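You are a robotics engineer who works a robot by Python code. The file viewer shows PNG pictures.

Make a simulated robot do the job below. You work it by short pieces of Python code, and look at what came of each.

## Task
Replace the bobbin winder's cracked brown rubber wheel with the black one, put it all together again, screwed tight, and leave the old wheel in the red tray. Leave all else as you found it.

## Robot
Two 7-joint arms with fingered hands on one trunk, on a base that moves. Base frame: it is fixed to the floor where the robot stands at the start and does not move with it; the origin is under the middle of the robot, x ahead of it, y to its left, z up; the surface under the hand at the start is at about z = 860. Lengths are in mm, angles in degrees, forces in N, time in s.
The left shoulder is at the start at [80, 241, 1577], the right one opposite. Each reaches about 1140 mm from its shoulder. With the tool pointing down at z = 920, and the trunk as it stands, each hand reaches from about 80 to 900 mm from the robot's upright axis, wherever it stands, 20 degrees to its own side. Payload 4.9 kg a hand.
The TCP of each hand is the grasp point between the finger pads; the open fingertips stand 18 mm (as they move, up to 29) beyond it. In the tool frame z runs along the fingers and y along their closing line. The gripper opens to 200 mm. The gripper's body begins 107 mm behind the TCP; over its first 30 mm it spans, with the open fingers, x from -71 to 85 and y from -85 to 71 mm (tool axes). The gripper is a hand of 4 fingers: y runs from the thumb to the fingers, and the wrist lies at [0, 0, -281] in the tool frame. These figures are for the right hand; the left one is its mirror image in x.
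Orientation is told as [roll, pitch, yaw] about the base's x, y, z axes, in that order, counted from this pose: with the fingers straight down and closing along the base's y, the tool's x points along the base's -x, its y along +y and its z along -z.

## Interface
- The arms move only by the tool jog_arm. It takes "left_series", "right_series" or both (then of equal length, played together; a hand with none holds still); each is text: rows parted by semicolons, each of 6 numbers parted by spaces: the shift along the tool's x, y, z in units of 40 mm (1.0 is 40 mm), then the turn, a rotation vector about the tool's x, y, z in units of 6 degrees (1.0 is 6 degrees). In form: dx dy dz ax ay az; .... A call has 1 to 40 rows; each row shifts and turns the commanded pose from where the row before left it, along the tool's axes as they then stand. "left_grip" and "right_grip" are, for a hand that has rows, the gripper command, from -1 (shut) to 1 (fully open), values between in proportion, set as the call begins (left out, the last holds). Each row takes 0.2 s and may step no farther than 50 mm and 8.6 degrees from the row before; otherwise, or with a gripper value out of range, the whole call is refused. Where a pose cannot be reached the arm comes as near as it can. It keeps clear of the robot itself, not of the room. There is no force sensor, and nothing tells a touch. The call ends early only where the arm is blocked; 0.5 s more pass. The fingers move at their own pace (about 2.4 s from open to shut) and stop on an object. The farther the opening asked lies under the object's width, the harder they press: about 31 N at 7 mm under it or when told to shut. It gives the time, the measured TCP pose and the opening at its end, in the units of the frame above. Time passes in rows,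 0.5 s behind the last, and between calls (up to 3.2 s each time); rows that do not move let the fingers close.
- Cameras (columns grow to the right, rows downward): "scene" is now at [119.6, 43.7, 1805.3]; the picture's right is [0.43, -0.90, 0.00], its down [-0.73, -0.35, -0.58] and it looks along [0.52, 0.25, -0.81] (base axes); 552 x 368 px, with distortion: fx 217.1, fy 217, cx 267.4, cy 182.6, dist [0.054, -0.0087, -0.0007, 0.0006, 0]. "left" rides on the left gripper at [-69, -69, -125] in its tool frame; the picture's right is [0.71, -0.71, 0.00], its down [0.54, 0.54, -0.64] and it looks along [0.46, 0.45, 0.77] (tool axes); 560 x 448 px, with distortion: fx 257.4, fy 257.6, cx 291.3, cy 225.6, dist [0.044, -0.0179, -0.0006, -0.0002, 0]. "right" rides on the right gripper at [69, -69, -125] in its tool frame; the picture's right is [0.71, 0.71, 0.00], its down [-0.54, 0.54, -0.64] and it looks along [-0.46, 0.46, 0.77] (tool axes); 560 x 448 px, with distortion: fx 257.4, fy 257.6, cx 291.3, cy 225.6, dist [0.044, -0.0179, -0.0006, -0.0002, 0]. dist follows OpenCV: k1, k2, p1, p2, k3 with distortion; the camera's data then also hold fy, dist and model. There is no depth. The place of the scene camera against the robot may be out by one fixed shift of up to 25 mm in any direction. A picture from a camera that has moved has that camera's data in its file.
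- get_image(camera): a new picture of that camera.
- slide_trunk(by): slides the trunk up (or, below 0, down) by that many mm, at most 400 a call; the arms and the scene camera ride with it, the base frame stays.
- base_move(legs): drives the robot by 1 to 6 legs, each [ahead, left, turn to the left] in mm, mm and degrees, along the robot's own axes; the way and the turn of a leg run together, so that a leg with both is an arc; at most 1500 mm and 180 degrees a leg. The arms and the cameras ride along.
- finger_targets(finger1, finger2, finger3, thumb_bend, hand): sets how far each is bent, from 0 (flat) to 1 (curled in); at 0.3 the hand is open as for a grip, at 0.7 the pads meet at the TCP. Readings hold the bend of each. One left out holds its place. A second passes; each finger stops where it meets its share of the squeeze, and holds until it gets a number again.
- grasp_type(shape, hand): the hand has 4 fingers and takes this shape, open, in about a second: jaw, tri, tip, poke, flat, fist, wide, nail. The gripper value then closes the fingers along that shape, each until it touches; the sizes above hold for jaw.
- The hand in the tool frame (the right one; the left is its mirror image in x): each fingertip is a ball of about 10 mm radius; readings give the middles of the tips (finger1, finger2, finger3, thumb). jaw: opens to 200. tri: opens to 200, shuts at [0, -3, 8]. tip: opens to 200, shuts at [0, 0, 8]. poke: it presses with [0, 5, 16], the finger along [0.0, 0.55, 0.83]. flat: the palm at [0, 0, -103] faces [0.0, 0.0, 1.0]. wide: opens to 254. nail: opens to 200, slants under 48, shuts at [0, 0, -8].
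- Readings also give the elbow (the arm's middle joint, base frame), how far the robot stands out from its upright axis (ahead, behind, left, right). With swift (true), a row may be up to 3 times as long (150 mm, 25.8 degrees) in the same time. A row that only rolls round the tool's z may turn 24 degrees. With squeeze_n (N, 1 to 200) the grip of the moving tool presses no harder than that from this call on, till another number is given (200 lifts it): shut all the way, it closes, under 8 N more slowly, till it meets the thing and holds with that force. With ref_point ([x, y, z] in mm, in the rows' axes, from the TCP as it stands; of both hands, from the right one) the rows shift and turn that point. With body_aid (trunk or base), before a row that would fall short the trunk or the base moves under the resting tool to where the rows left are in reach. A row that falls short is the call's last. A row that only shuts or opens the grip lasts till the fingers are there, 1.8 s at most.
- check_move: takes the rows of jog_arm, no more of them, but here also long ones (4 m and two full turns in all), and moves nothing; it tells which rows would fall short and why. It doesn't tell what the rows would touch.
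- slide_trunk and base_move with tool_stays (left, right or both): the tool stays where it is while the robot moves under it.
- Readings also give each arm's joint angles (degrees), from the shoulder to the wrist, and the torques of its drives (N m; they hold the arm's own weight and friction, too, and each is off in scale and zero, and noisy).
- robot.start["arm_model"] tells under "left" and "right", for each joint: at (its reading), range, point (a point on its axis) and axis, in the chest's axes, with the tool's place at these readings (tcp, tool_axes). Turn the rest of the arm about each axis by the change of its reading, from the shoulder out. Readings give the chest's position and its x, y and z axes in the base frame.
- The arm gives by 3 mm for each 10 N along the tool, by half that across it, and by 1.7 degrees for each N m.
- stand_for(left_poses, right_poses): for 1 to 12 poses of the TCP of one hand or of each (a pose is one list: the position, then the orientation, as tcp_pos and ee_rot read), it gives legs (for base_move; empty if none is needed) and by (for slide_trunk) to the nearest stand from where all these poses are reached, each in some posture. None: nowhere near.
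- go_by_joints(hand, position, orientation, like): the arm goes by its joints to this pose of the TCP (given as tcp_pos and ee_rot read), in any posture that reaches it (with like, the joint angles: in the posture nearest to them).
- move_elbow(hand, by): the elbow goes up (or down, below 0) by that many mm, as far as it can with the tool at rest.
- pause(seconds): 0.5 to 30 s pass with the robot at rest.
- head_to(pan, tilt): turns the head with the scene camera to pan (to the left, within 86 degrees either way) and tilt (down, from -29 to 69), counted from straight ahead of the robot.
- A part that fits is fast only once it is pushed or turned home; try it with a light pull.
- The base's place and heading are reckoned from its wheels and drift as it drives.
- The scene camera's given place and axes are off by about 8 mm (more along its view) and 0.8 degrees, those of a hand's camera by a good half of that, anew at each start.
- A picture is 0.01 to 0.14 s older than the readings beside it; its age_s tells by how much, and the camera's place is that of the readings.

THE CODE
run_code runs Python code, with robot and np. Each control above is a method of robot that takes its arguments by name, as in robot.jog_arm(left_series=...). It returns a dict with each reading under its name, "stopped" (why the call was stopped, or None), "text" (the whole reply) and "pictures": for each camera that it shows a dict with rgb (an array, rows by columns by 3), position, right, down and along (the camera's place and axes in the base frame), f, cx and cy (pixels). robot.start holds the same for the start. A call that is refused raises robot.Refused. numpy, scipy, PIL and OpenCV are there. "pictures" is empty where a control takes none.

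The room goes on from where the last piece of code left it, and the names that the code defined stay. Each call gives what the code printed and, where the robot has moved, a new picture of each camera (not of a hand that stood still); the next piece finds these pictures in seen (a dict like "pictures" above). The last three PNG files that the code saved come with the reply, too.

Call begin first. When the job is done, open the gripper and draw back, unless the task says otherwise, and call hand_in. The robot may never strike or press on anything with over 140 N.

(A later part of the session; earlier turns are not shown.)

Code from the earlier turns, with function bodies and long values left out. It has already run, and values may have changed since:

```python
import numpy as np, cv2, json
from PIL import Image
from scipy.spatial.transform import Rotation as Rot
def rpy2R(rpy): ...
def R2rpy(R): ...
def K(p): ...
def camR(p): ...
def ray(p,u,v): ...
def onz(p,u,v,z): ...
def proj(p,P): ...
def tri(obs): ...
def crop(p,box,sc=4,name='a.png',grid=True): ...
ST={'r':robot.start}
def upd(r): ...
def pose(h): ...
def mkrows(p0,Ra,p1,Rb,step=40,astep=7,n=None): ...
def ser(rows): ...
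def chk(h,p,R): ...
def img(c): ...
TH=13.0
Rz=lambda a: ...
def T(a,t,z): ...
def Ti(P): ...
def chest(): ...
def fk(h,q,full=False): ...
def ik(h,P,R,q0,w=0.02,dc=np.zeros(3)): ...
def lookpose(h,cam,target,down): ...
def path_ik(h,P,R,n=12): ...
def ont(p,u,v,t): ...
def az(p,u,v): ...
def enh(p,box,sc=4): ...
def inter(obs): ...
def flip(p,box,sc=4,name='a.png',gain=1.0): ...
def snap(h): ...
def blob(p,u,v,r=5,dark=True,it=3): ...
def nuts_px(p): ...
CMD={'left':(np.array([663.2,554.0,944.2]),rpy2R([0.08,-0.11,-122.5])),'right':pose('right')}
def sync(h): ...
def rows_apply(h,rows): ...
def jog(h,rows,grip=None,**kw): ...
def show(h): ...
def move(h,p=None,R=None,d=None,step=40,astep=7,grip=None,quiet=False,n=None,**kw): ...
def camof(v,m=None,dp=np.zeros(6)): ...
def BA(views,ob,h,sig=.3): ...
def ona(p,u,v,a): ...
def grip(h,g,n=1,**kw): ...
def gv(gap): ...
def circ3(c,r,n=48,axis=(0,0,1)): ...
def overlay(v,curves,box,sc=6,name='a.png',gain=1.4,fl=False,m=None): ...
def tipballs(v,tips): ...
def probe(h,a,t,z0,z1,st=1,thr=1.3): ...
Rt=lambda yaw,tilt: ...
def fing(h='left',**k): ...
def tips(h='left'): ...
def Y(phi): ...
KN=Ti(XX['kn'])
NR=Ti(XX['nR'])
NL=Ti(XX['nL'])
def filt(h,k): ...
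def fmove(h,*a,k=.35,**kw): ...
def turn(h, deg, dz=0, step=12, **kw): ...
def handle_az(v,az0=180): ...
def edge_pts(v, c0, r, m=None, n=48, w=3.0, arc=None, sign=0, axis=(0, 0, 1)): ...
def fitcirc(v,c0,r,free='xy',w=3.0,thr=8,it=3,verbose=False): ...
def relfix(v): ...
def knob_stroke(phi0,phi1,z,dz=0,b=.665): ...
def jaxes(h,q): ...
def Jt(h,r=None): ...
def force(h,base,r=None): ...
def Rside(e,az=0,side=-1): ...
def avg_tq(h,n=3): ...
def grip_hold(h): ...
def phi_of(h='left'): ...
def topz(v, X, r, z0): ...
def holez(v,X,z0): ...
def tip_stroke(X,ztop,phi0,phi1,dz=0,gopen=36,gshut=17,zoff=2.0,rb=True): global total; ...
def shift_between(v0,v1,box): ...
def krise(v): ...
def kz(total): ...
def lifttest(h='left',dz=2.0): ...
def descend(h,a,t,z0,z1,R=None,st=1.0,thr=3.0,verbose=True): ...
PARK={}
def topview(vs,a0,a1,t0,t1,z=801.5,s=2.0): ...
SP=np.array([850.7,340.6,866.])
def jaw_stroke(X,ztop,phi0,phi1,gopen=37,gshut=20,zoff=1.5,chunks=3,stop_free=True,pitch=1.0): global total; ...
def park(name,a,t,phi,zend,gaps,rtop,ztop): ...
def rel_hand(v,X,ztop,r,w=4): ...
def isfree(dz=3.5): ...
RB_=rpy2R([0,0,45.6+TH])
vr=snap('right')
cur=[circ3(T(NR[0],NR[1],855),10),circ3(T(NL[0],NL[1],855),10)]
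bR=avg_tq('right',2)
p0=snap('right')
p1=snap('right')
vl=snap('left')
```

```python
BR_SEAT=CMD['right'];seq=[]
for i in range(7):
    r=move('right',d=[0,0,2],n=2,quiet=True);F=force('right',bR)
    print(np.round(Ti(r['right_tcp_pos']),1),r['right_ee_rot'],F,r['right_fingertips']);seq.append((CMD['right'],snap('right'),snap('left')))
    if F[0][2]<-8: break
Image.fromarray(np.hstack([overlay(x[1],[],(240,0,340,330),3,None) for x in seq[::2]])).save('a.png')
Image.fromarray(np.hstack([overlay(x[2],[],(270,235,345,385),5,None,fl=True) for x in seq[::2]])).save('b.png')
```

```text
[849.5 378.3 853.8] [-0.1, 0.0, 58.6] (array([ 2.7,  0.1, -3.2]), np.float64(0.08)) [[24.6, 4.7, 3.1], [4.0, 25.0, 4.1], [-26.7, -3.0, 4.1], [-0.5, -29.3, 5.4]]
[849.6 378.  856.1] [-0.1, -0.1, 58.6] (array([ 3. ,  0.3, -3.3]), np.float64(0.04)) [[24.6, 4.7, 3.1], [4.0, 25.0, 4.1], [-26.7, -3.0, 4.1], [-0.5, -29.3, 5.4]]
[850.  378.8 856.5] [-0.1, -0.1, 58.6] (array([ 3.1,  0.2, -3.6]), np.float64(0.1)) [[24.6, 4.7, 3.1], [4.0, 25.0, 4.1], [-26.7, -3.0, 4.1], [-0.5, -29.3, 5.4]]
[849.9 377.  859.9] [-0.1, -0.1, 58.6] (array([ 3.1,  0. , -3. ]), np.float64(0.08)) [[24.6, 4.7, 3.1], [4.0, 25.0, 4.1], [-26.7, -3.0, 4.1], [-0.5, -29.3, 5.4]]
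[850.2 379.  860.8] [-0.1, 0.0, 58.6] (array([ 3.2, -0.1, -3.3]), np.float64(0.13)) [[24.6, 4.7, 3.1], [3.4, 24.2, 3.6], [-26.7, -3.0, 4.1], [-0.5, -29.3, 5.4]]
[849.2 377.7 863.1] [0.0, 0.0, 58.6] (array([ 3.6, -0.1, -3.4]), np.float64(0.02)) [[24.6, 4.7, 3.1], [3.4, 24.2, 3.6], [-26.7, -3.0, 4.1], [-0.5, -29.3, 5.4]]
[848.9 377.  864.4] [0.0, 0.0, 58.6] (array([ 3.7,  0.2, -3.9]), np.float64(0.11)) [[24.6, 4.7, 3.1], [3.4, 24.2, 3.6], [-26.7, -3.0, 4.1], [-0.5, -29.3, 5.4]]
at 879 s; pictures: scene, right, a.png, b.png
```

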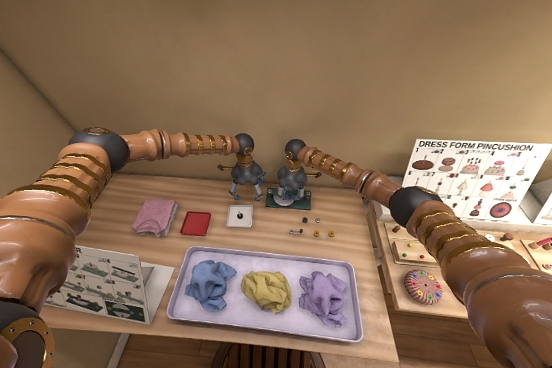

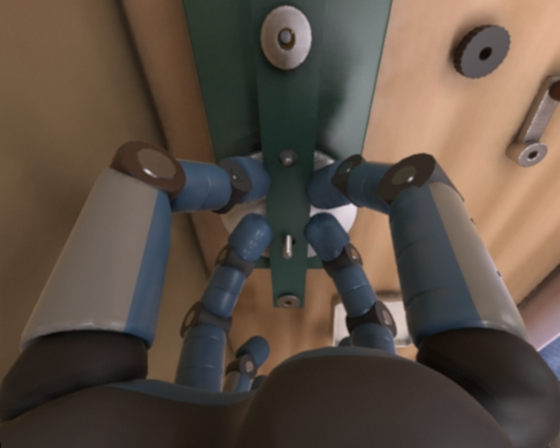

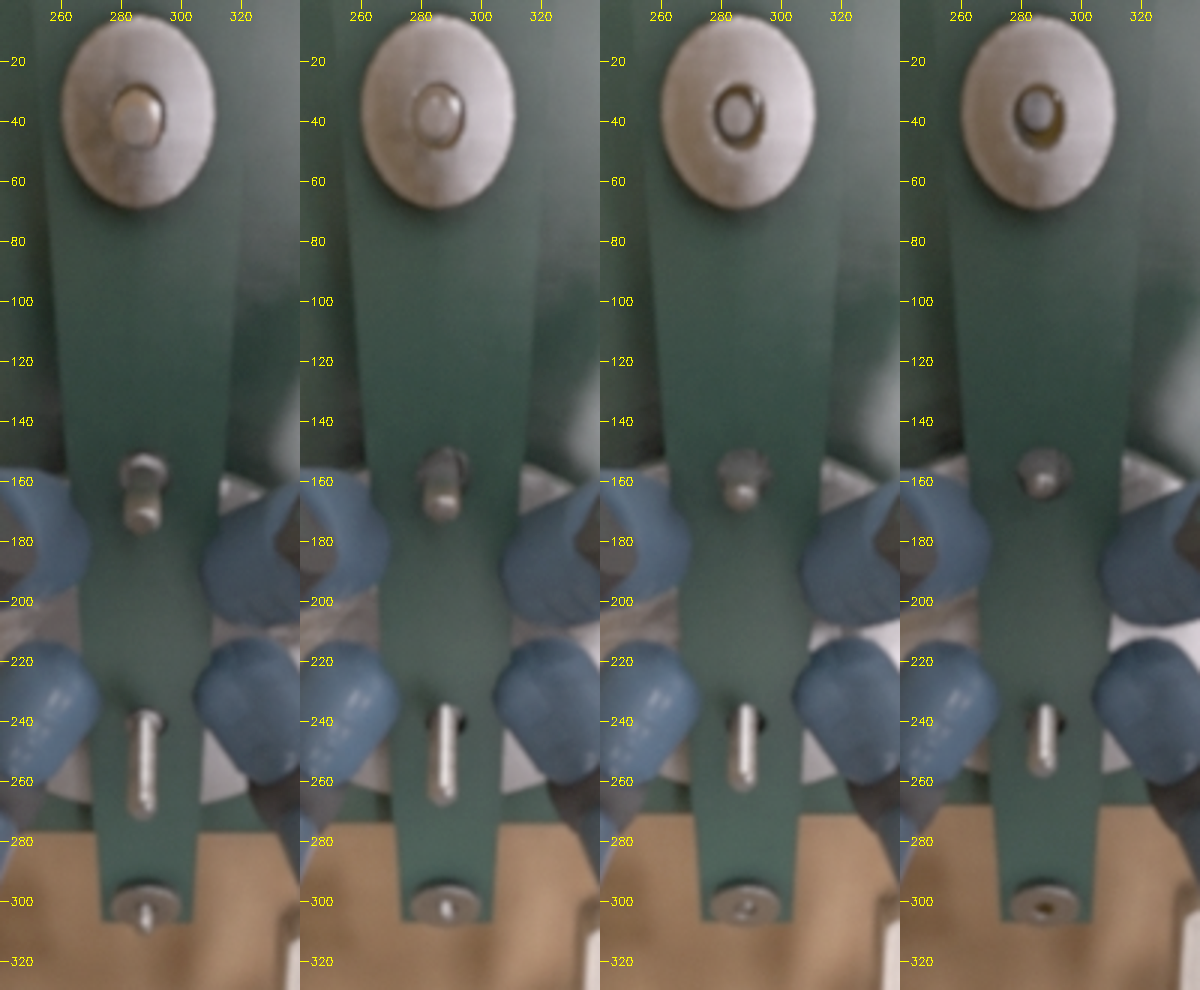

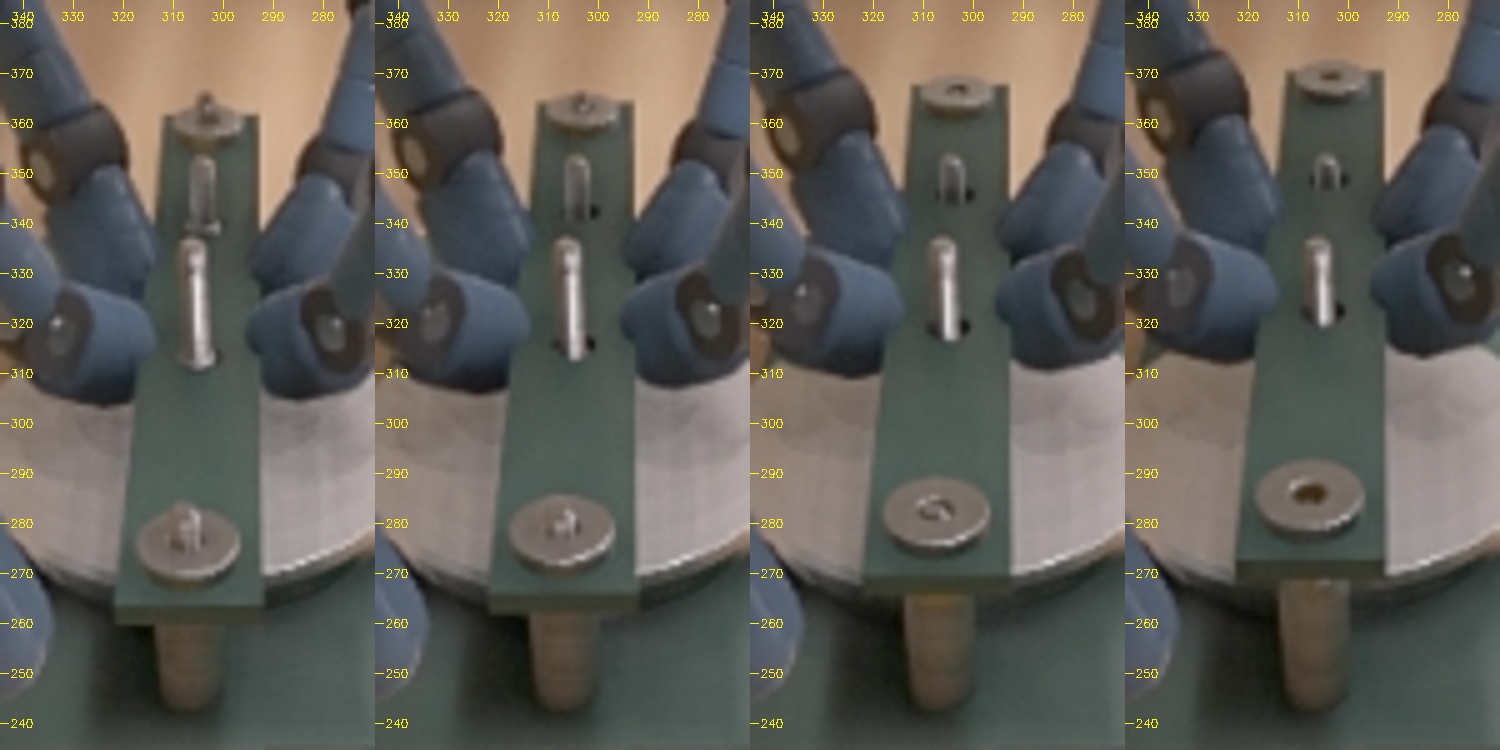

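```python
for i in range(3):
    r=move('right',d=[.7,0,0],quiet=True);F=force('right',bR);print(np.round(Ti(r['right_tcp_pos']),1),F)
    if F[0][0]<.8: break
seq2=[]
for i in range(6):
    r=move('right',d=[0,0,2],n=2,quiet=True);F=force('right',bR)
    print(np.round(Ti(CMD['right'][0]),1),np.round(Ti(r['right_tcp_pos']),1),r['right_ee_rot'],F,r['right_fingertips']);seq2.append((CMD['right'],snap('right'),snap('left')))
Image.fromarray(np.hstack([overlay(x[1],[],(250,0,330,330),3,None) for x in seq2])).save('a.png')
Image.fromarray(np.hstack([overlay(x[2],[],(280,235,335,385),5,None,fl=True) for x in seq2])).save('b.png')
```

```text
[850.  377.6 865.5] (array([ 0.8, -0.3, -2.4]), np.float64(0.07))
[850.2 378.1 865. ] (array([-0.1,  0. , -1.8]), np.float64(0.08))
[851.4 378.  868.5] [850.3 377.  867.6] [0.0, 0.0, 58.6] (array([ 0.5,  0. , -2. ]), np.float64(0.01)) [[24.6, 4.7, 3.1], [3.7, 25.1, 4.4], [-26.7, -3.0, 4.1], [-0.4, -28.6, 3.9]]
[851.4 378.  870.5] [850.  377.7 869.3] [0.0, 0.0, 58.5] (array([ 0.1,  0.1, -1.9]), np.float64(0.03)) [[24.6, 4.7, 3.1], [3.7, 25.1, 4.4], [-26.7, -3.0, 4.1], [-0.4, -28.6, 3.9]]
[851.4 378.  872.5] [850.1 377.9 872.7] [0.0, 0.0, 58.6] (array([-0.1,  0.1, -1.9]), np.float64(-0.01)) [[24.6, 4.7, 3.1], [3.7, 25.1, 4.4], [-26.7, -3.0, 4.1], [-0.4, -28.6, 3.9]]
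[851.4 378.  874.5] [851.9 377.8 874.6] [0.0, 0.0, 58.6] (array([ 0. , -0. , -2.2]), np.float64(0.02)) [[24.6, 4.7, 3.1], [3.7, 25.1, 4.4], [-26.7, -3.0, 4.1], [-0.4, -28.6, 3.9]]
[851.4 378.  876.5] [849.2 378.  876.9] [0.0, 0.0, 58.6] (array([ 0.1, -0.1, -2.1]), np.float64(-0.0)) [[24.6, 4.7, 3.1], [3.7, 25.1, 4.4], [-26.7, -3.0, 4.1], [-0.4, -28.6, 3.9]]
[851.4 378.  878.5] [850.2 376.3 878.2] [0.0, 0.0, 58.6] (array([-0. , -0.1, -2.3]), np.float64(0.03)) [[24.6, 4.7, 3.1], [3.7, 25.1, 4.4], [-26.7, -3.0, 4.1], [-0.4, -28.6, 3.9]]
at 885 s; pictures: scene, right, a.png, b.png
```

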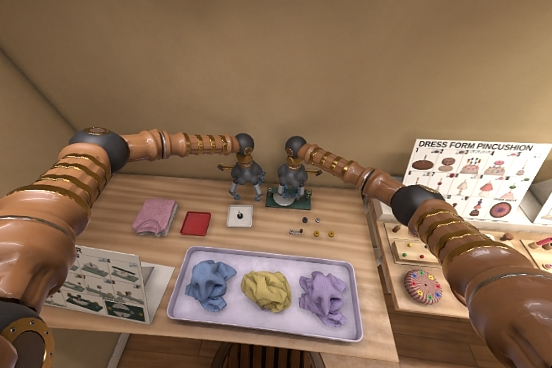

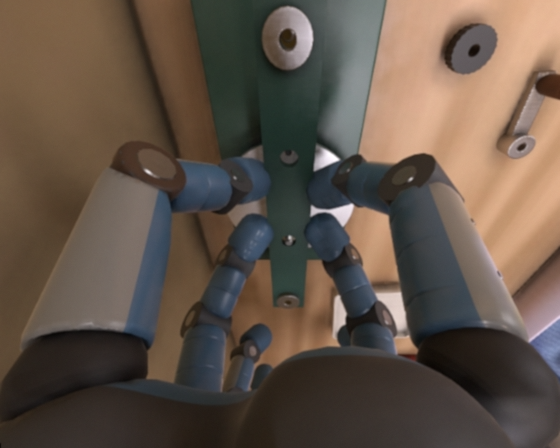

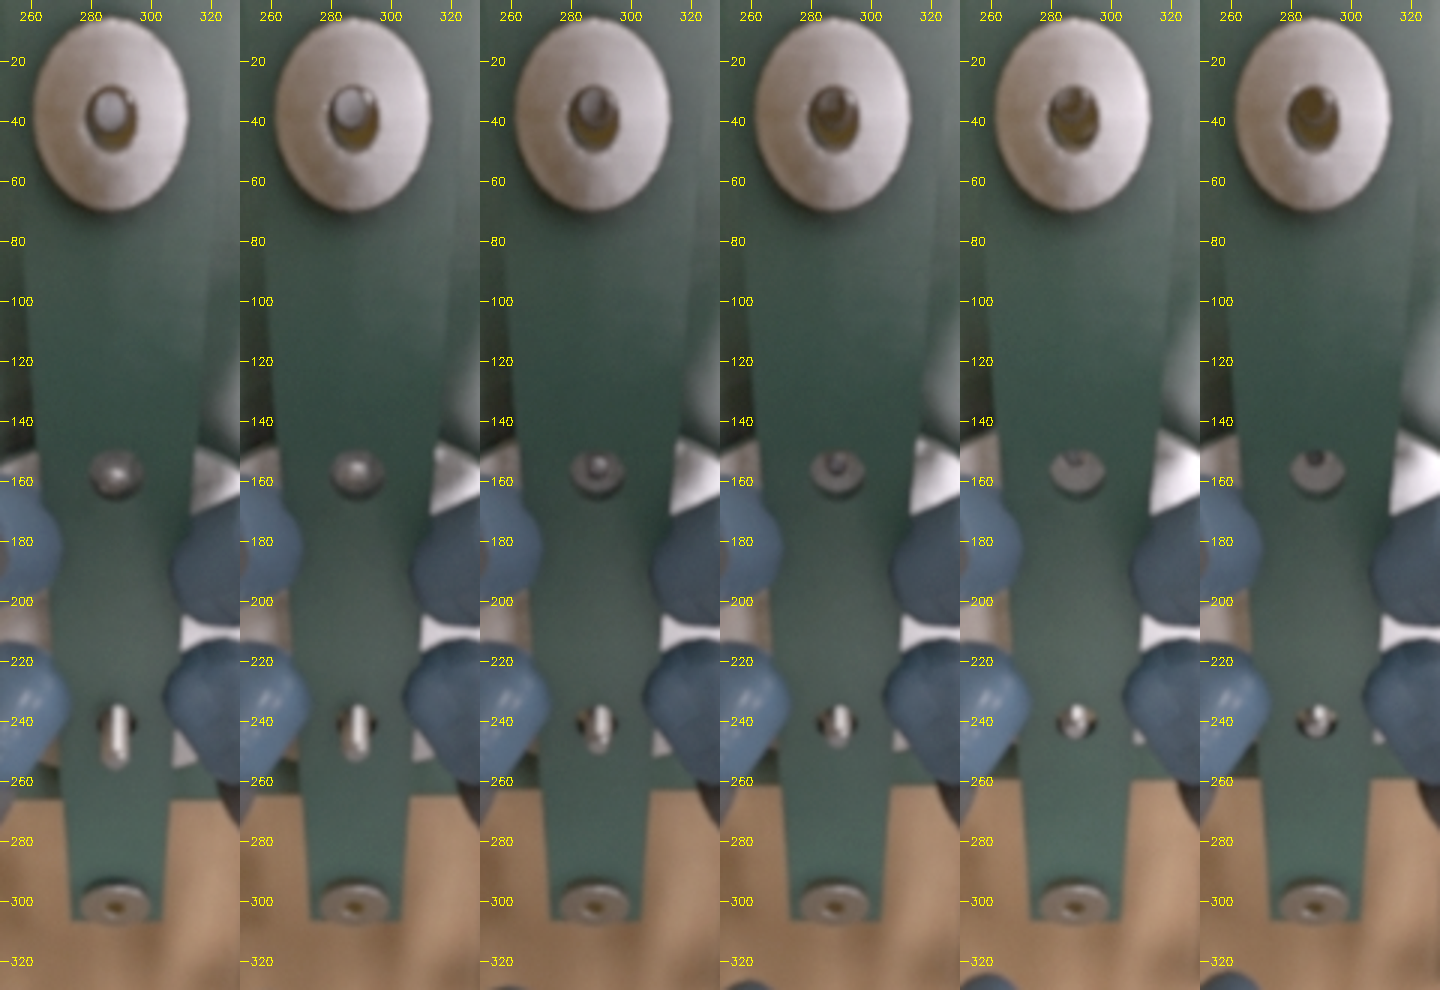

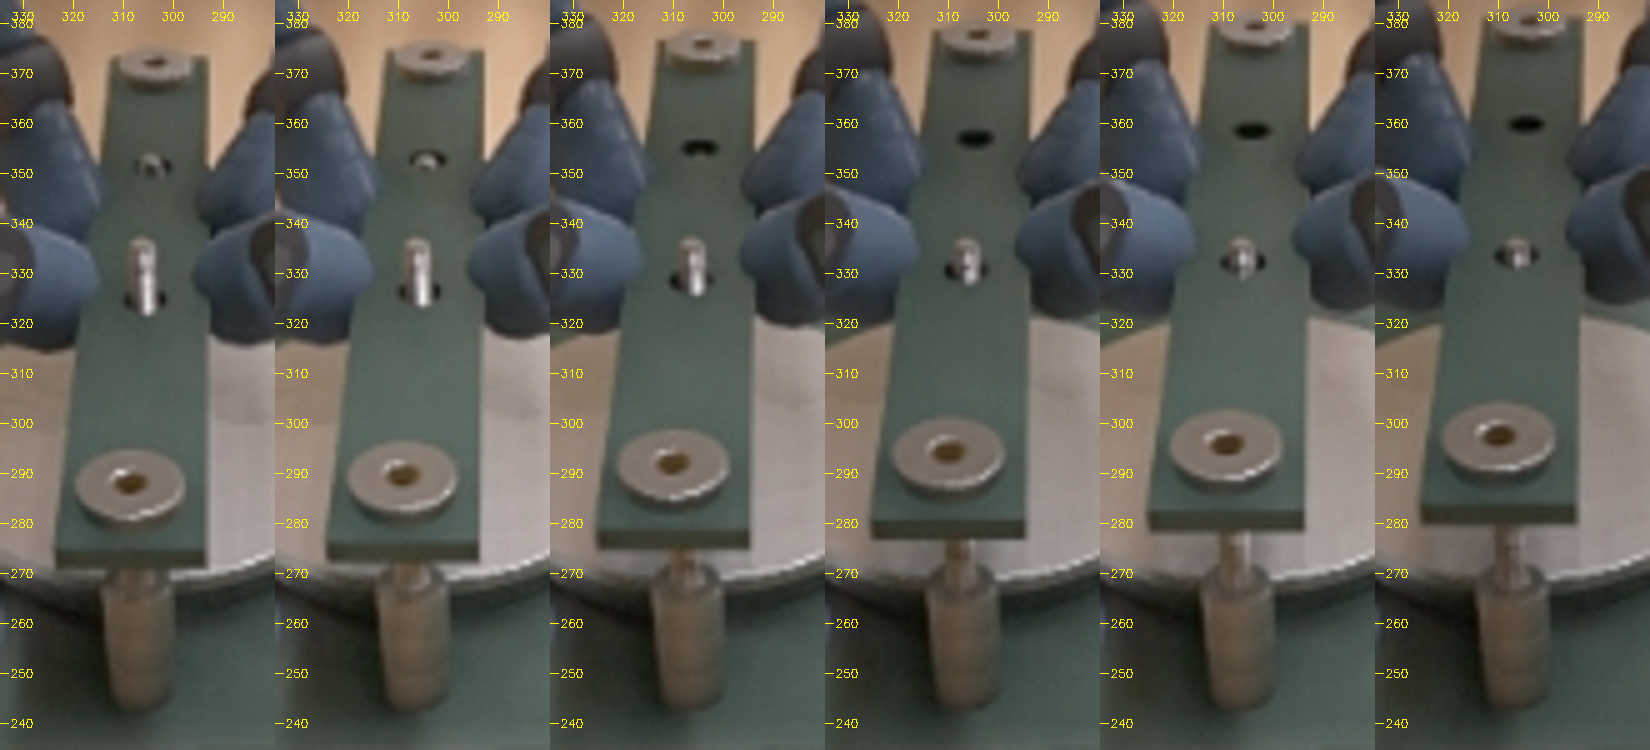

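```python
for i in range(4):
    r=move('right',d=[0,0,3],n=2,quiet=True);seq2.append((CMD['right'],snap('right'),snap('left')))
show('right');LOBS=CMD['left']
move('right',d=[0,0,12],step=3)
BR_UP=CMD['right']
def smooth(h,P,R=None,vmax=14):
    p0,Ra=CMD[h];Rb=Ra if R is None else R;L=np.linalg.norm(P-p0);rv=Rot.from_matrix(Ra.T@Rb).as_rotvec(degrees=True)
    n=int(min(40,max(3,np.ceil(1.6*L/vmax),np.ceil(1.6*np.linalg.norm(rv)/7))));s=(1-np.cos(np.linspace(0,np.pi,n+1)))/2;rows=[];Rc=Ra.copy()
    for ds in np.diff(s):
        rows.append(list(Rc.T@((P-p0)*ds)/40)+list(rv*ds/6));Rc=Rc@Rot.from_rotvec(rv*ds,degrees=True).as_matrix()
    r=jog(h,rows);show(h);return r
path_ik('right',T(730,125,905),RB_);chk('right',T(730,125,905),RB_)
smooth('right',T(730,125,905));tips('right');vh=snap('right')
overlay(vh,[],(240,0,340,330),3);
```

```text
right T [850.  378.7 890.3] rot [0.1, 0.0, 58.4] err [-1.4  0.7 -0.2] gap 50.0 J [ 21  56 -86  71  56 -82 -84] t 889.1
right T [850.3 378.2 902.2] rot [0.1, 0.0, 58.4] err [-1.1  0.2 -0.3] gap 50.5 J [ 22  56 -86  72  56 -83 -84] t 890.4
[ 32.05  54.57 -89.59  80.93  54.78 -85.05 -84.7 ] 0.1 elbow [ 535.54   19.27 1243.  ]
[ 42.85  53.77 -93.83  89.01  53.65 -86.29 -86.44] 0.1 elbow [ 496.36  -36.57 1235.52]
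[ 53.26  53.92 -98.06  95.33  53.15 -86.64 -89.3 ] 0.1 elbow [ 452.35  -85.35 1234.04]
[  63.13   54.97 -101.99  100.08   53.24  -86.11  -93.14] 0.0 elbow [ 405.09 -127.29 1238.43]
every row is in reach
right fingertips at the last pose, as now bent (base frame): [[668.0, 267.0, 902.0], [661.0, 295.0, 901.0], [701.0, 306.0, 901.0], [709.0, 271.0, 901.0]]
right T [729.6 124.9 903.4] rot [0.0, 0.0, 58.6] err [-0.4 -0.1 -1.6] gap 50.3 J [  64   55 -102  101   53  -86  -93] t 898.2
tips [[24.6, 4.7, 3.1], [3.7, 25.1, 4.4], [-26.7, -3.0, 4.1], [-0.4, -28.6, 3.9]] tq [0.0, 24.21, 12.0, 7.91, -0.04, 0.11, 0.13]
at 898 s; pictures: scene, right, a.png
```

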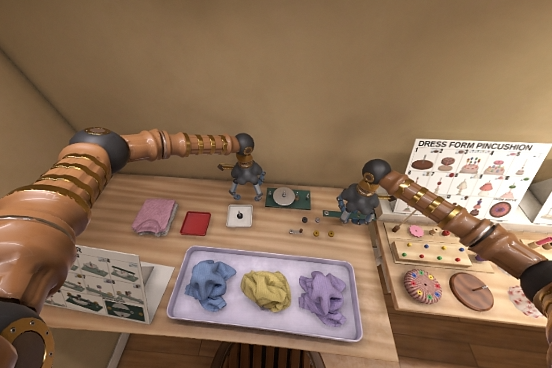

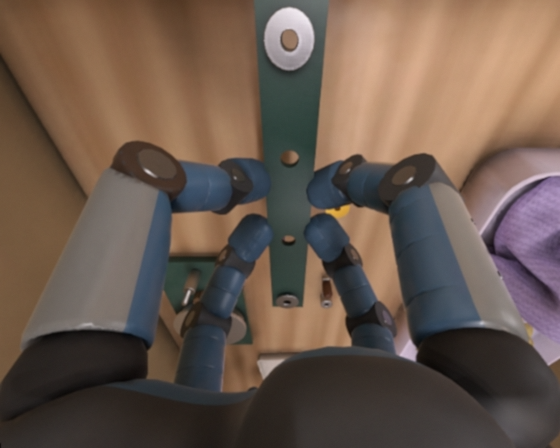

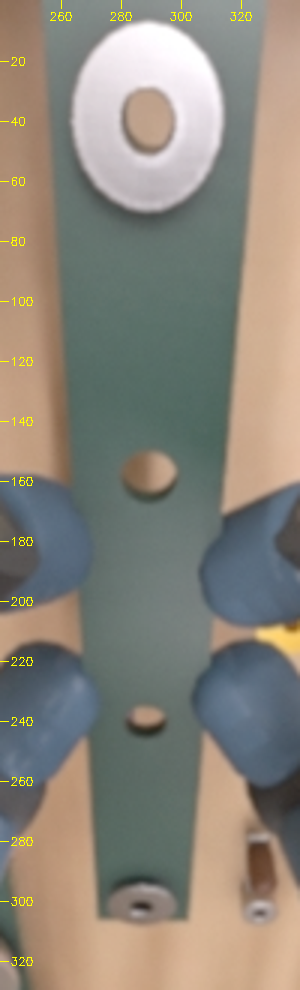

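```python
fmove('left',T(800,500,930),Y(190))
fmove('left',T(770,400,905),Y(225));v=snap('left');VO=v
overlay(v,[circ3(T(KN[0],KN[1],832),54)],(170,170,430,310),6,fl=True);
```

```text
left T [799.4 499.6 929.9] rot [0.0, 0.1, -157.0] err [-0.6 -0.4 -0.1] gap 100.1 J [  29   71 -107   87   71  -73  -17] t 901.1
left T [769.4 399.2 904.1] rot [-0.3, 0.2, -122.0] err [-0.6 -0.8 -0.9] gap 100.1 J [  19   65 -102   83   66  -76   24] t 902.8
at 903 s; pictures: scene, left, a.png
```

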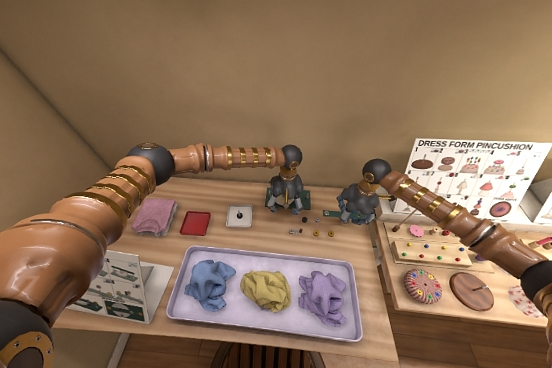

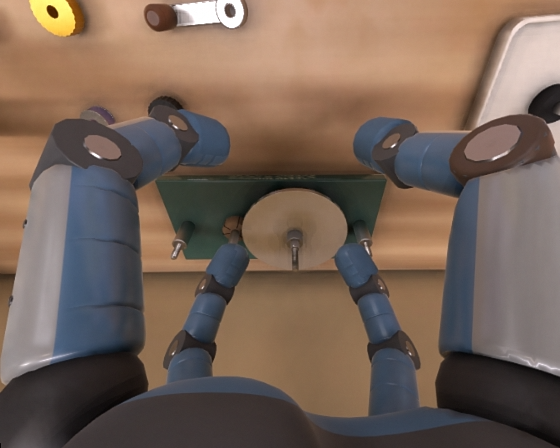

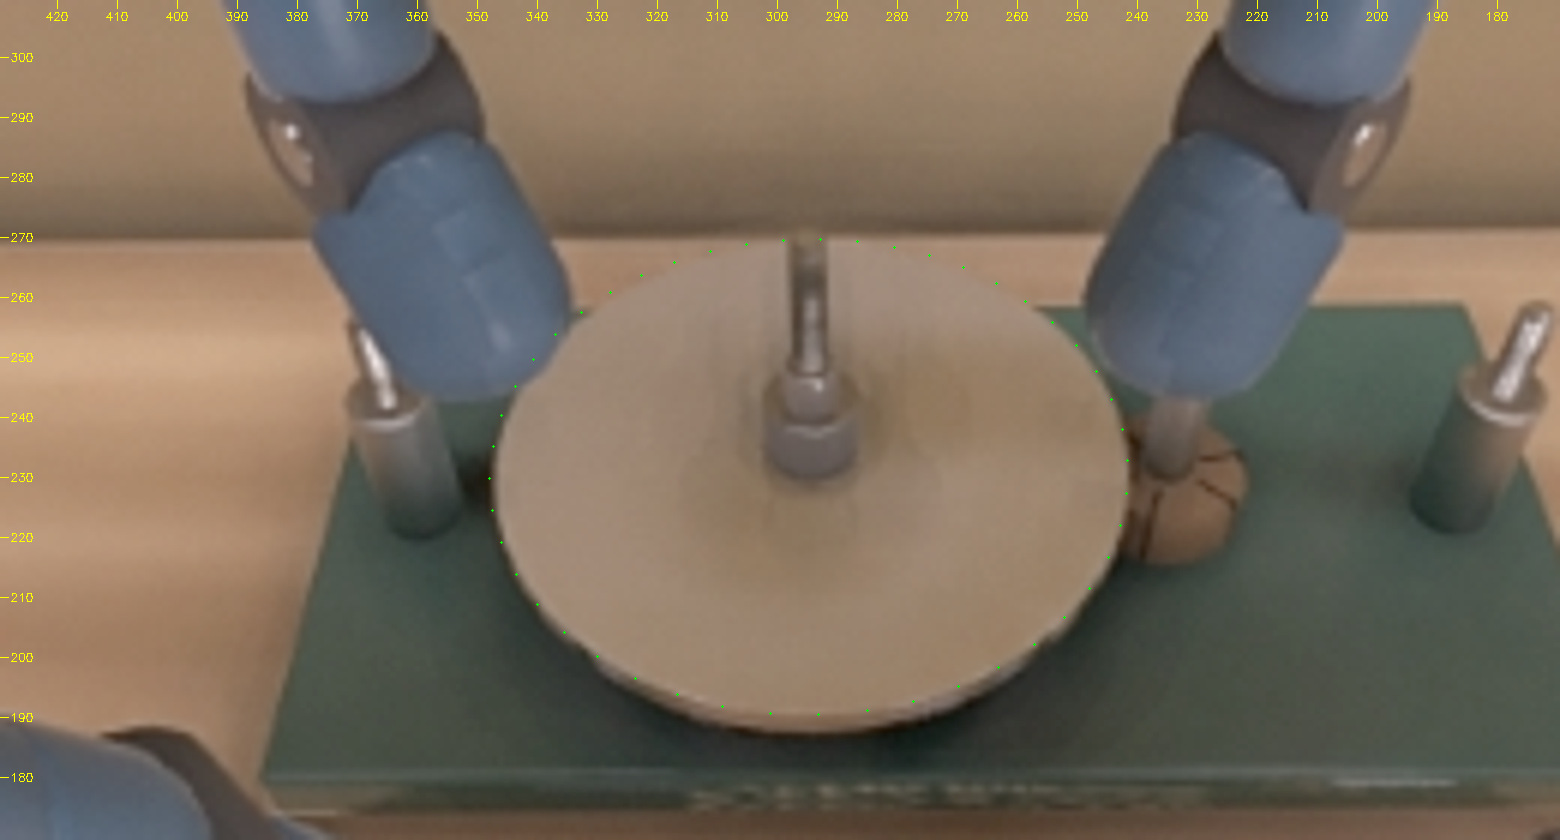

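```python
fmove('left',T(820,402,915),Y(225),grip=gv(26));grip('left',gv(26))
fmove('left',T(KN[0],KN[1],905),Y(225))
fmove('left',T(KN[0],KN[1],871),Y(225),step=10)
fmove('left',T(KN[0],KN[1],871),Y(225));base=avg_tq('left',2);v0=snap('left')
print('flywheel vs hand',rel_hand(v0,KN,832,53.9))
grip('left',gv(10));grip('left',gv(0));grip('left',gv(0));show('left');tips();print(force('left',base));v1=snap('left')
FW_SEAT=dict(cmd=CMD['left'],pic=v1);fseq=[]
for i in range(6):
    r=move('left',d=[0,0,2],quiet=True);print(np.round(Ti(r['left_tcp_pos']),1),force('left',base),r['left_fingertips']);fseq.append((CMD['left'],snap('left')))
Image.fromarray(np.hstack([overlay(x,[],(200,80,380,260),3,None) for x in (v0,v1,fseq[-1][1])])).save('a.png')
```

```text
left T [820.4 400.5 914. ] rot [-0.3, -0.2, -122.1] err [ 0.4 -1.5 -1. ] gap 51.1 J [ 16  66 -99  75  69 -76  18] t 903.7
left T [849.3 402.8 905.7] rot [-0.2, -0.1, -122.1] err [-0.8  0.4  0.7] gap 26.1 J [ 13  66 -98  67  71 -74  13] t 905.2
left T [850.7 400.5 869.7] rot [-0.2, -0.1, -122.2] err [ 0.7 -1.8 -1.3] gap 26.5 J [ 11  64 -98  62  70 -71  11] t 906.5
left T [850.3 402.2 871. ] rot [-0.1, -0.1, -122.2] err [ 0.2 -0.1  0. ] gap 26.5 J [ 12  64 -98  63  70 -71  11] t 907.2
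flywheel vs hand (array([ 1.29, -0.47]), 20, array([851.4 , 401.72, 832.  ]))
left T [850.6 402.1 871.1] rot [-0.2, -0.1, -122.2] err [ 0.5 -0.3  0.1] gap 12.5 J [ 12  64 -98  63  70 -71  11] t 911.9
tips [[-8.9, 1.2, 3.4], [-0.2, 8.1, 4.8], [8.5, 0.1, 4.8], [0.2, -9.5, 5.5]] tq [-0.73, 34.92, 11.54, 4.89, -0.02, -0.03, 0.37]
(array([ 0. ,  0.1, -2.1]), np.float64(0.03))
[850.3 402.7 872.3] (array([ 0.5,  0.4, -4. ]), np.float64(-0.07)) [[-8.8, -0.1, 3.8], [-0.2, 8.1, 4.8], [8.5, 0.1, 4.8], [0.2, -9.5, 5.5]]
[850.1 402.4 875.1] (array([ 0.2,  0.5, -3.7]), np.float64(0.11)) [[-8.8, -0.1, 3.8], [-0.2, 8.1, 4.8], [8.5, 0.1, 4.8], [0.2, -9.5, 5.5]]
[851.6 400.7 876.8] (array([-0.5,  0.2, -2.4]), np.float64(-0.01)) [[-8.8, -0.1, 3.8], [-0.2, 8.1, 4.8], [8.5, 0.1, 4.8], [0.2, -9.5, 5.5]]
[851.1 401.9 878.3] (array([ 0.1,  0.2, -2.1]), np.float64(-0.04)) [[-8.8, -0.1, 3.8], [-0.2, 8.1, 4.8], [8.5, 0.1, 4.8], [0.2, -9.5, 5.5]]
[850.  402.2 880.6] (array([-0.1, -0. , -0.5]), np.float64(0.05)) [[-8.8, -0.1, 3.8], [-0.2, 8.1, 4.8], [8.5, 0.1, 4.8], [0.2, -9.5, 5.5]]
[850.1 401.8 882.5] (array([ 0.2,  0. , -3.7]), np.float64(-0.01)) [[-8.8, -0.1, 3.8], [-0.2, 8.1, 4.8], [8.5, 0.1, 4.8], [0.2, -9.5, 5.5]]
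at 917 s; pictures: scene, left, a.png
```

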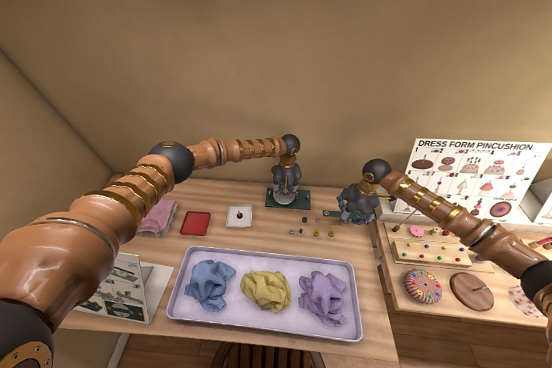

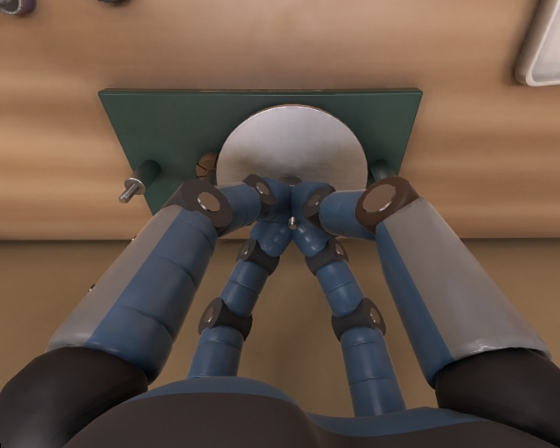

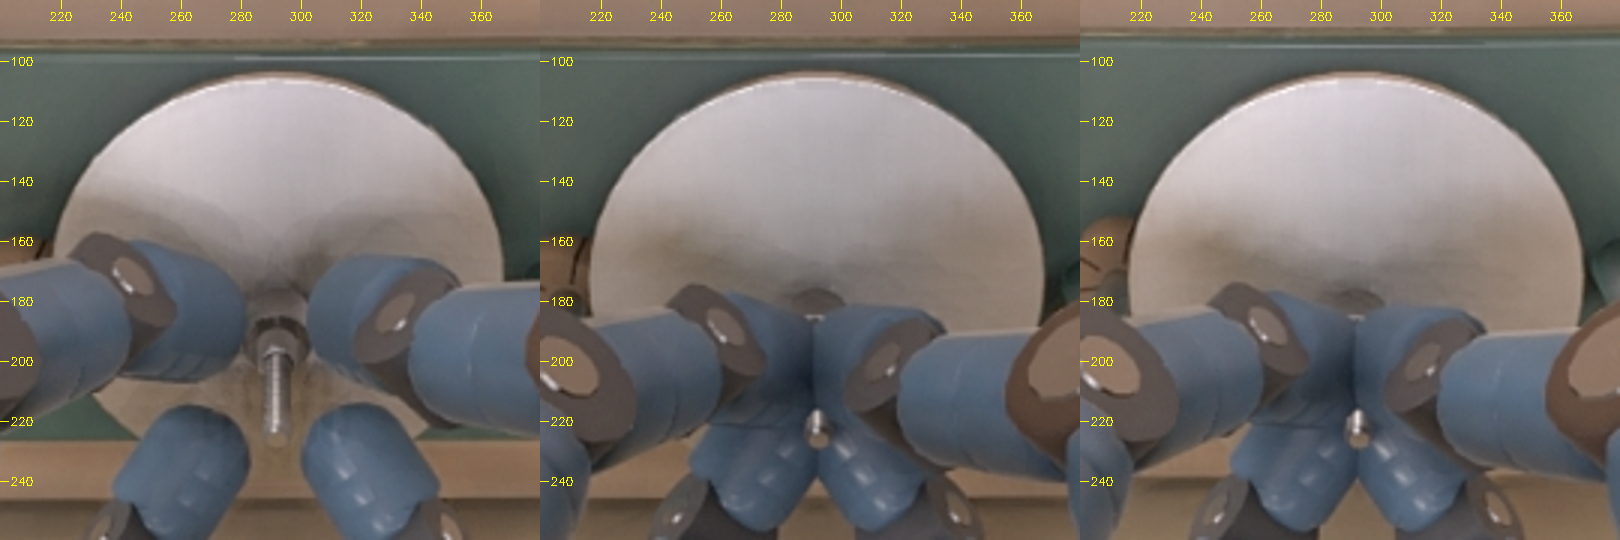

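```python
move('left',d=[0,0,22],step=4);fseq.append((CMD['left'],snap('left')))
smooth('left',T(760,402,905));vmid=snap('left')
smooth('left',T(695,470,900));filt('left',.3)
fmove('left',T(695,470,868),Y(225),step=12)
z,hit,b=descend('left',695,470,861,853,st=1.0,thr=3.5)
v0=snap('left')
```

```text
left T [849.4 402.2 905.8] rot [-0.1, -0.1, -122.1] err [-0.8 -0.1  0.8] gap 12.5 J [ 13  66 -98  67  70 -74  13] t 918.5
left T [759.5 401.6 904.9] rot [-0.1, -0.1, -122.2] err [-0.5 -0.4 -0.1] gap 12.0 J [  20   65 -103   85   65  -76   25] t 921.2
left T [695.1 469.2 899.1] rot [0.0, 0.0, -122.1] err [ 0.1 -0.8 -0.9] gap 12.0 J [  33   64 -110  100   60  -76   30] t 923.9
left T [694.7 470.1 868. ] rot [0.0, 0.0, -122.1] err [-0.3  0.1 -0. ] gap 12.0 J [  32   62 -112   97   59  -74   29] t 925.2
  z 860.0 meas [695.  468.  861.1] F [-0.5  0.2 -0.7]
  z 859.0 meas [693.5 469.5 859.2] F [-0.3  0.5  1. ]
  z 858.0 meas [694.1 469.3 858.7] F [-0.3  0.1  0.6]
  z 857.0 meas [694.8 469.  856.5] F [ 0.1  0.2 -0.5]
  z 856.0 meas [694.2 469.1 856.4] F [0.2 0.1 0.6]
  z 855.0 meas [694.2 469.  855.9] F [-0.   0.   3.2]
  z 854.0 meas [694.5 468.8 856.2] F [-0.1  0.3  3.2]
  z 853.0 meas [694.5 468.8 856.1] F [-0.6  0.3  7.8]
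at 934 s; pictures: scene, left
```

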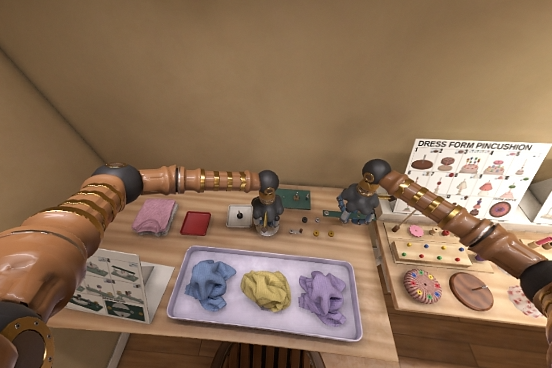

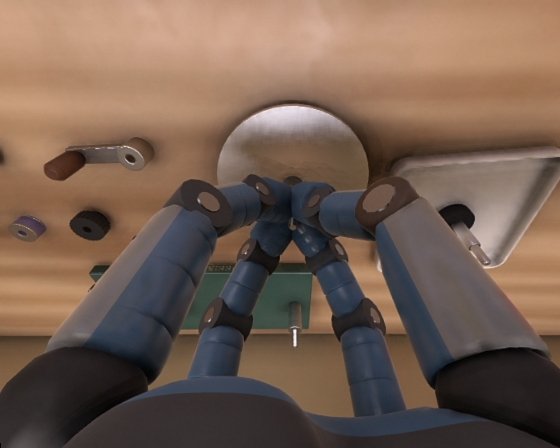

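```python
move('left',T(695,470,855.5),quiet=True)
grip('left',gv(10));grip('left',gv(26));v1=snap('left');print(rel_hand(v1,(695,470),817,53.9))
move('left',T(695,470,905),step=12);v2=snap('left');print(rel_hand(v2,(695,470),817,53.9));PARK['fly']=(695,470)
fmove('left',T(830,400,905),Y(225));fmove('left',T(KN[0],KN[1],880),Y(225));v3=snap('left')
fmove('left',T(KN[0],KN[1],850),Y(225),step=12);v4=snap('left')
fmove('left',T(KN[0],KN[1],900),Y(225),step=25)
fmove('left',T(SP[0],SP[1],895),Y(225));v5=snap('left')
Image.fromarray(np.hstack([overlay(x,[],(250,130,330,220),6,None) for x in (v3,v4,v5)])).save('a.png')
```

```text
(array([ 0.83, -0.18]), 19, array([695.61, 469.57, 817.  ]))
left T [693.2 469.8 906.2] rot [-0.1, 0.1, -122.1] err [-1.8 -0.2  1.2] gap 25.4 J [  33   65 -110  101   61  -77   30] t 938.1
(array([ 1.64, -0.68]), 31, array([694.79, 469.35, 817.  ]))
left T [827.6 400.3 907.2] rot [0.2, 0.1, -121.5] err [-2.4  0.3  2.2] gap 25.3 J [ 15  66 -99  72  69 -74  17] t 939.6
left T [850.3 403.8 881.2] rot [0.2, 0.0, -122.1] err [0.3 1.4 1.2] gap 25.3 J [ 12  65 -99  64  70 -71  12] t 940.4
left T [850.9 400.6 849.7] rot [0.2, 0.0, -122.0] err [ 0.9 -1.7 -0.3] gap 25.3 J [ 10  63 -99  60  69 -69  10] t 941.5
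left T [851.9 402.7 900. ] rot [0.3, 0.1, -122.0] err [ 1.9  0.3 -0. ] gap 25.3 J [ 13  66 -98  66  70 -73  12] t 942.6
left T [851.1 342.2 893.2] rot [-0.2, 0.0, -121.9] err [ 0.4  1.6 -1.8] gap 25.3 J [  4  66 -96  58  71 -72  13] t 943.9
at 944 s; pictures: scene, left, a.png
```

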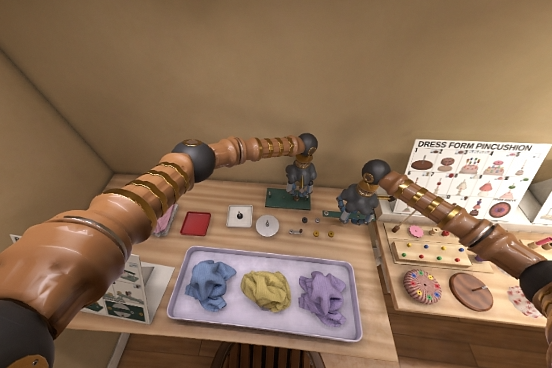

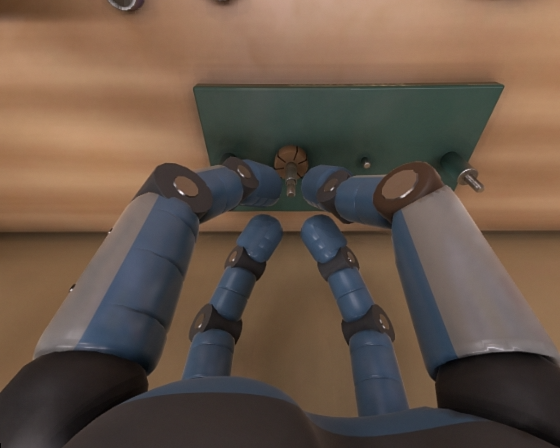

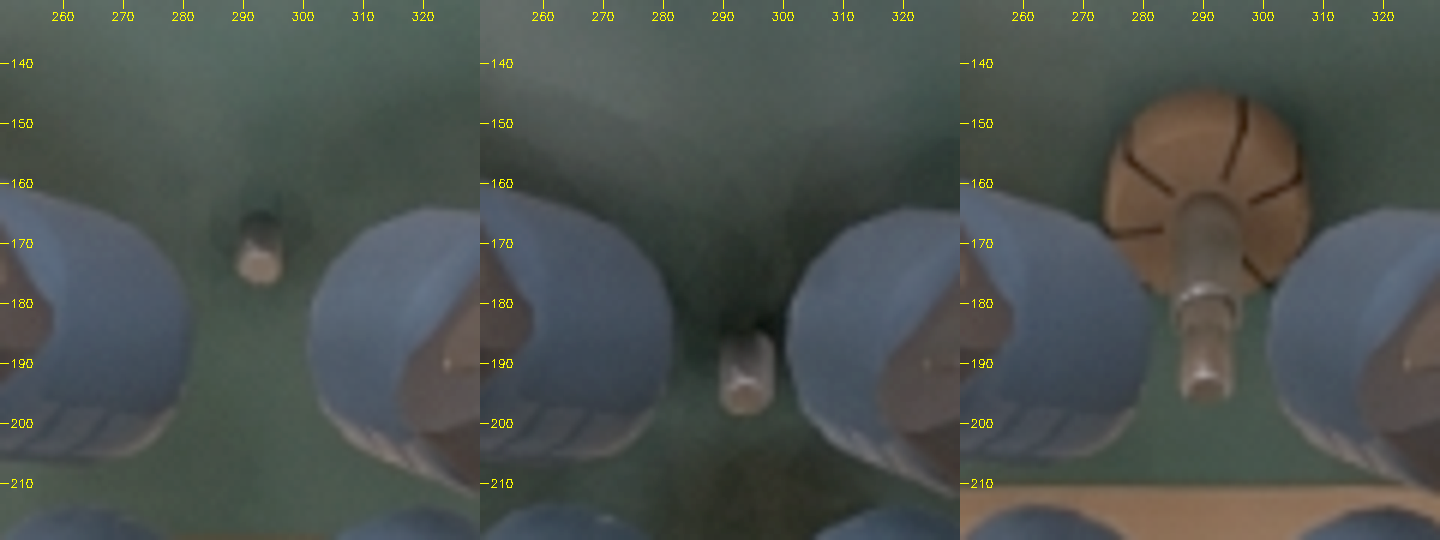

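```python
fmove('left',T(SP[0],SP[1],853),Y(225),step=10)
fmove('left',T(SP[0],SP[1],853),Y(225));base=avg_tq('left',2);v0=snap('left')
grip('left',gv(12));grip('left',gv(3));grip('left',gv(3));show('left');tips();print(force('left',base));v1=snap('left')
W_SEAT=dict(cmd=CMD['left'],pic=v1,pic0=v0);wseq=[]
for i in range(6):
    r=move('left',d=[0,0,2.5],quiet=True);print(np.round(Ti(r['left_tcp_pos']),1),force('left',base),r['left_fingertips']);wseq.append((CMD['left'],snap('left')))
Image.fromarray(np.hstack([overlay(x,[],(250,140,330,240),6,None) for x in (v0,v1,wseq[-1][1])])).save('a.png')
```

```text
left T [850.4 339.7 852.9] rot [-0.1, 0.0, -122.0] err [-0.3 -0.9 -0.1] gap 25.3 J [  1  62 -95  52  70 -69  10] t 945.4
left T [850.4 340.5 852.9] rot [-0.1, 0.1, -122.0] err [-0.3 -0.1 -0.1] gap 25.3 J [  1  62 -95  52  70 -69  10] t 946.1
left T [850.8 340.5 852.9] rot [-0.1, 0.1, -122.0] err [ 0.2 -0.  -0.1] gap 4.1 J [  1  62 -95  52  70 -69  10] t 950.2
tips [[-10.3, -1.6, 7.4], [0.4, 10.8, 8.4], [10.9, -0.2, 7.9], [0.2, -10.7, 6.7]] tq [-1.1, 35.92, 8.72, 3.59, -0.11, -0.01, 0.38]
(array([-0.2, -0.2,  0.4]), np.float64(0.07))
[850.7 340.4 855.1] (array([-0.7, -0.2,  0.1]), np.float64(0.03)) [[-10.3, -1.6, 7.4], [0.4, 10.8, 8.4], [10.9, -0.2, 7.9], [0.2, -10.7, 6.7]]
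[849.8 341.1 856.8] (array([-0.4, -0.6, -0.6]), np.float64(-0.04)) [[-10.3, -1.6, 7.4], [0.4, 10.8, 8.4], [10.9, -0.2, 7.9], [0.2, -10.7, 6.7]]
[851.6 340.3 860.6] (array([-0. ,  0.4,  1.5]), np.float64(0.12)) [[-10.3, -1.6, 7.4], [0.4, 10.8, 8.4], [10.9, -0.2, 7.9], [0.2, -10.7, 6.7]]
[850.5 340.3 864.1] (array([0.1, 0.6, 0.2]), np.float64(0.04)) [[-10.3, -1.6, 7.4], [0.4, 10.8, 8.4], [10.9, -0.2, 7.9], [0.2, -10.7, 6.7]]
[851.4 340.3 865.4] (array([0.2, 0.3, 0. ]), np.float64(0.08)) [[-10.3, -1.6, 7.4], [0.4, 10.8, 8.4], [10.9, -0.2, 7.9], [0.2, -10.7, 6.7]]
[851.2 339.6 867.5] (array([ 0.2, -0.1, -0. ]), np.float64(-0.06)) [[-10.1, -0.3, 6.8], [0.4, 10.8, 8.4], [10.9, -0.2, 7.9], [0.2, -10.7, 6.7]]
at 954 s; pictures: scene, left, a.png
```

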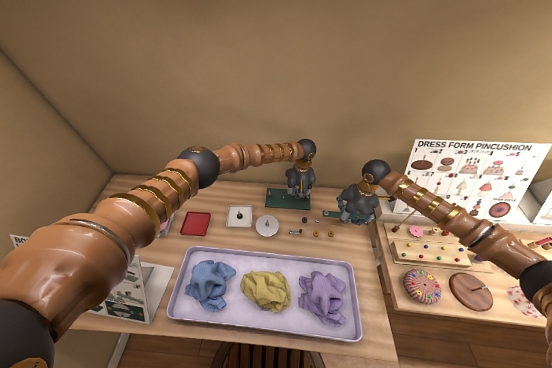

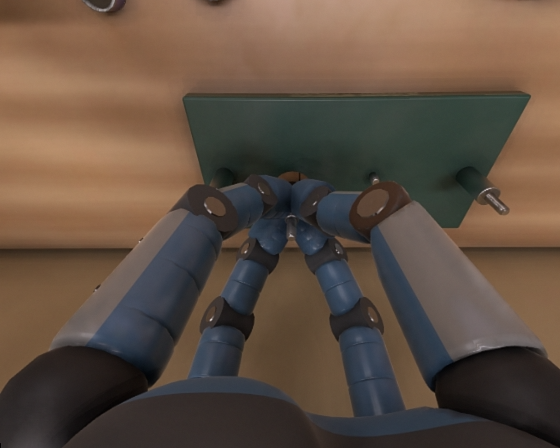

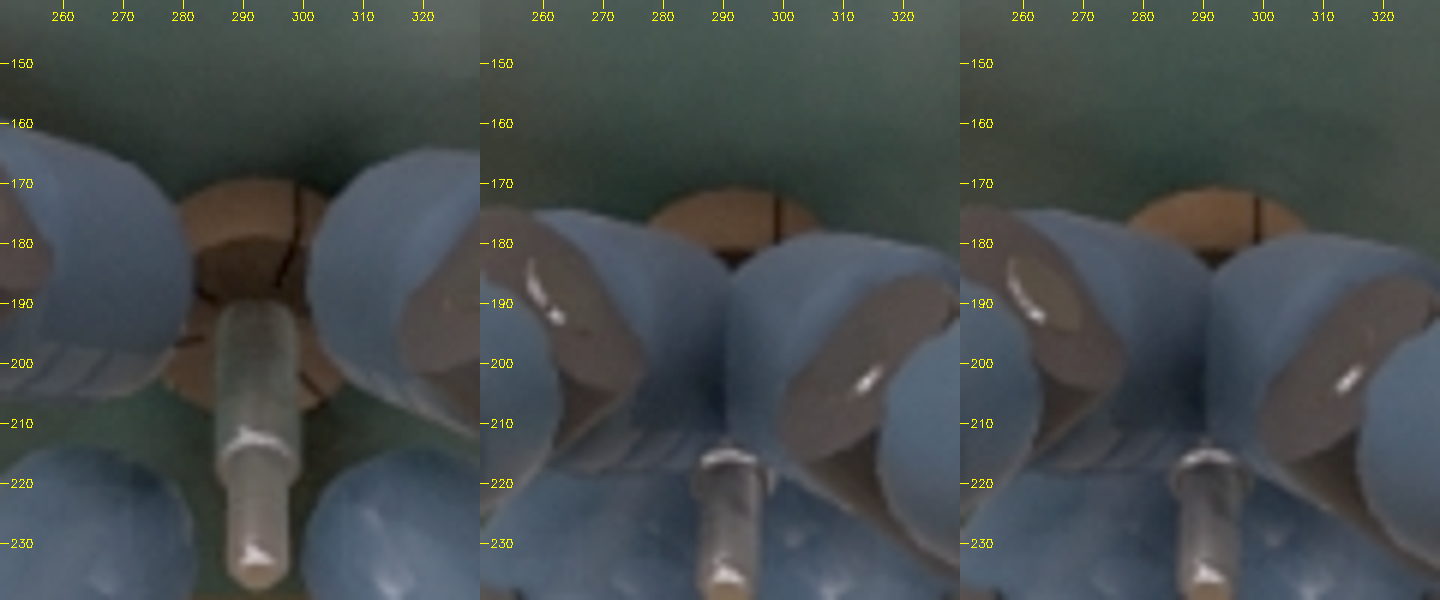

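```python
move('left',T(SP[0],SP[1],920),step=15);vpin=snap('left')
fmove('left',T(770,560,925),Y(225),step=25)
path_ik('left',T(680,795,915),Y(225))
fmove('left',T(680,795,915),Y(225),step=25);print(Ti(ST['r']['left_elbow']))
v=snap('left');Image.fromarray(topview([v],590,800,690,900,z=805,s=4)[0]).save('a.png')
```

```text
left T [851.4 340.2 919.7] rot [-0.1, 0.1, -122.0] err [ 0.7 -0.4 -0.3] gap 4.5 J [  6  67 -96  62  72 -74  15] t 955.7
left T [769.8 560.9 925.6] rot [0.1, -0.1, -121.9] err [-0.2  0.9  0.6] gap 4.5 J [  39   68 -107   94   66  -76   16] t 958.2
[  46.75   69.01 -110.09   98.08   65.55  -74.29   13.1 ] 0.0 elbow [ 507.36  933.37 1331.46]
[  54.31   70.34 -113.01  101.68   65.06  -72.82    9.81] 0.0 elbow [ 469.6   974.69 1339.35]
[  61.46   71.96 -115.66  104.08   64.99  -70.94    5.59] 0.0 elbow [ 429.19 1009.81 1349.64]
[  68.11   73.76 -117.97  105.28   65.42  -68.73    0.48] 0.0 elbow [ 387.7  1038.36 1361.6 ]
left T [679.7 793.9 915.9] rot [0.0, -0.1, -121.9] err [-0.3 -1.1  0.9] gap 4.4 J [  68   73 -118  106   65  -69    1] t 961.6
[ 384.05 1041.6  1359.6 ]
at 962 s; pictures: scene, left, a.png
```

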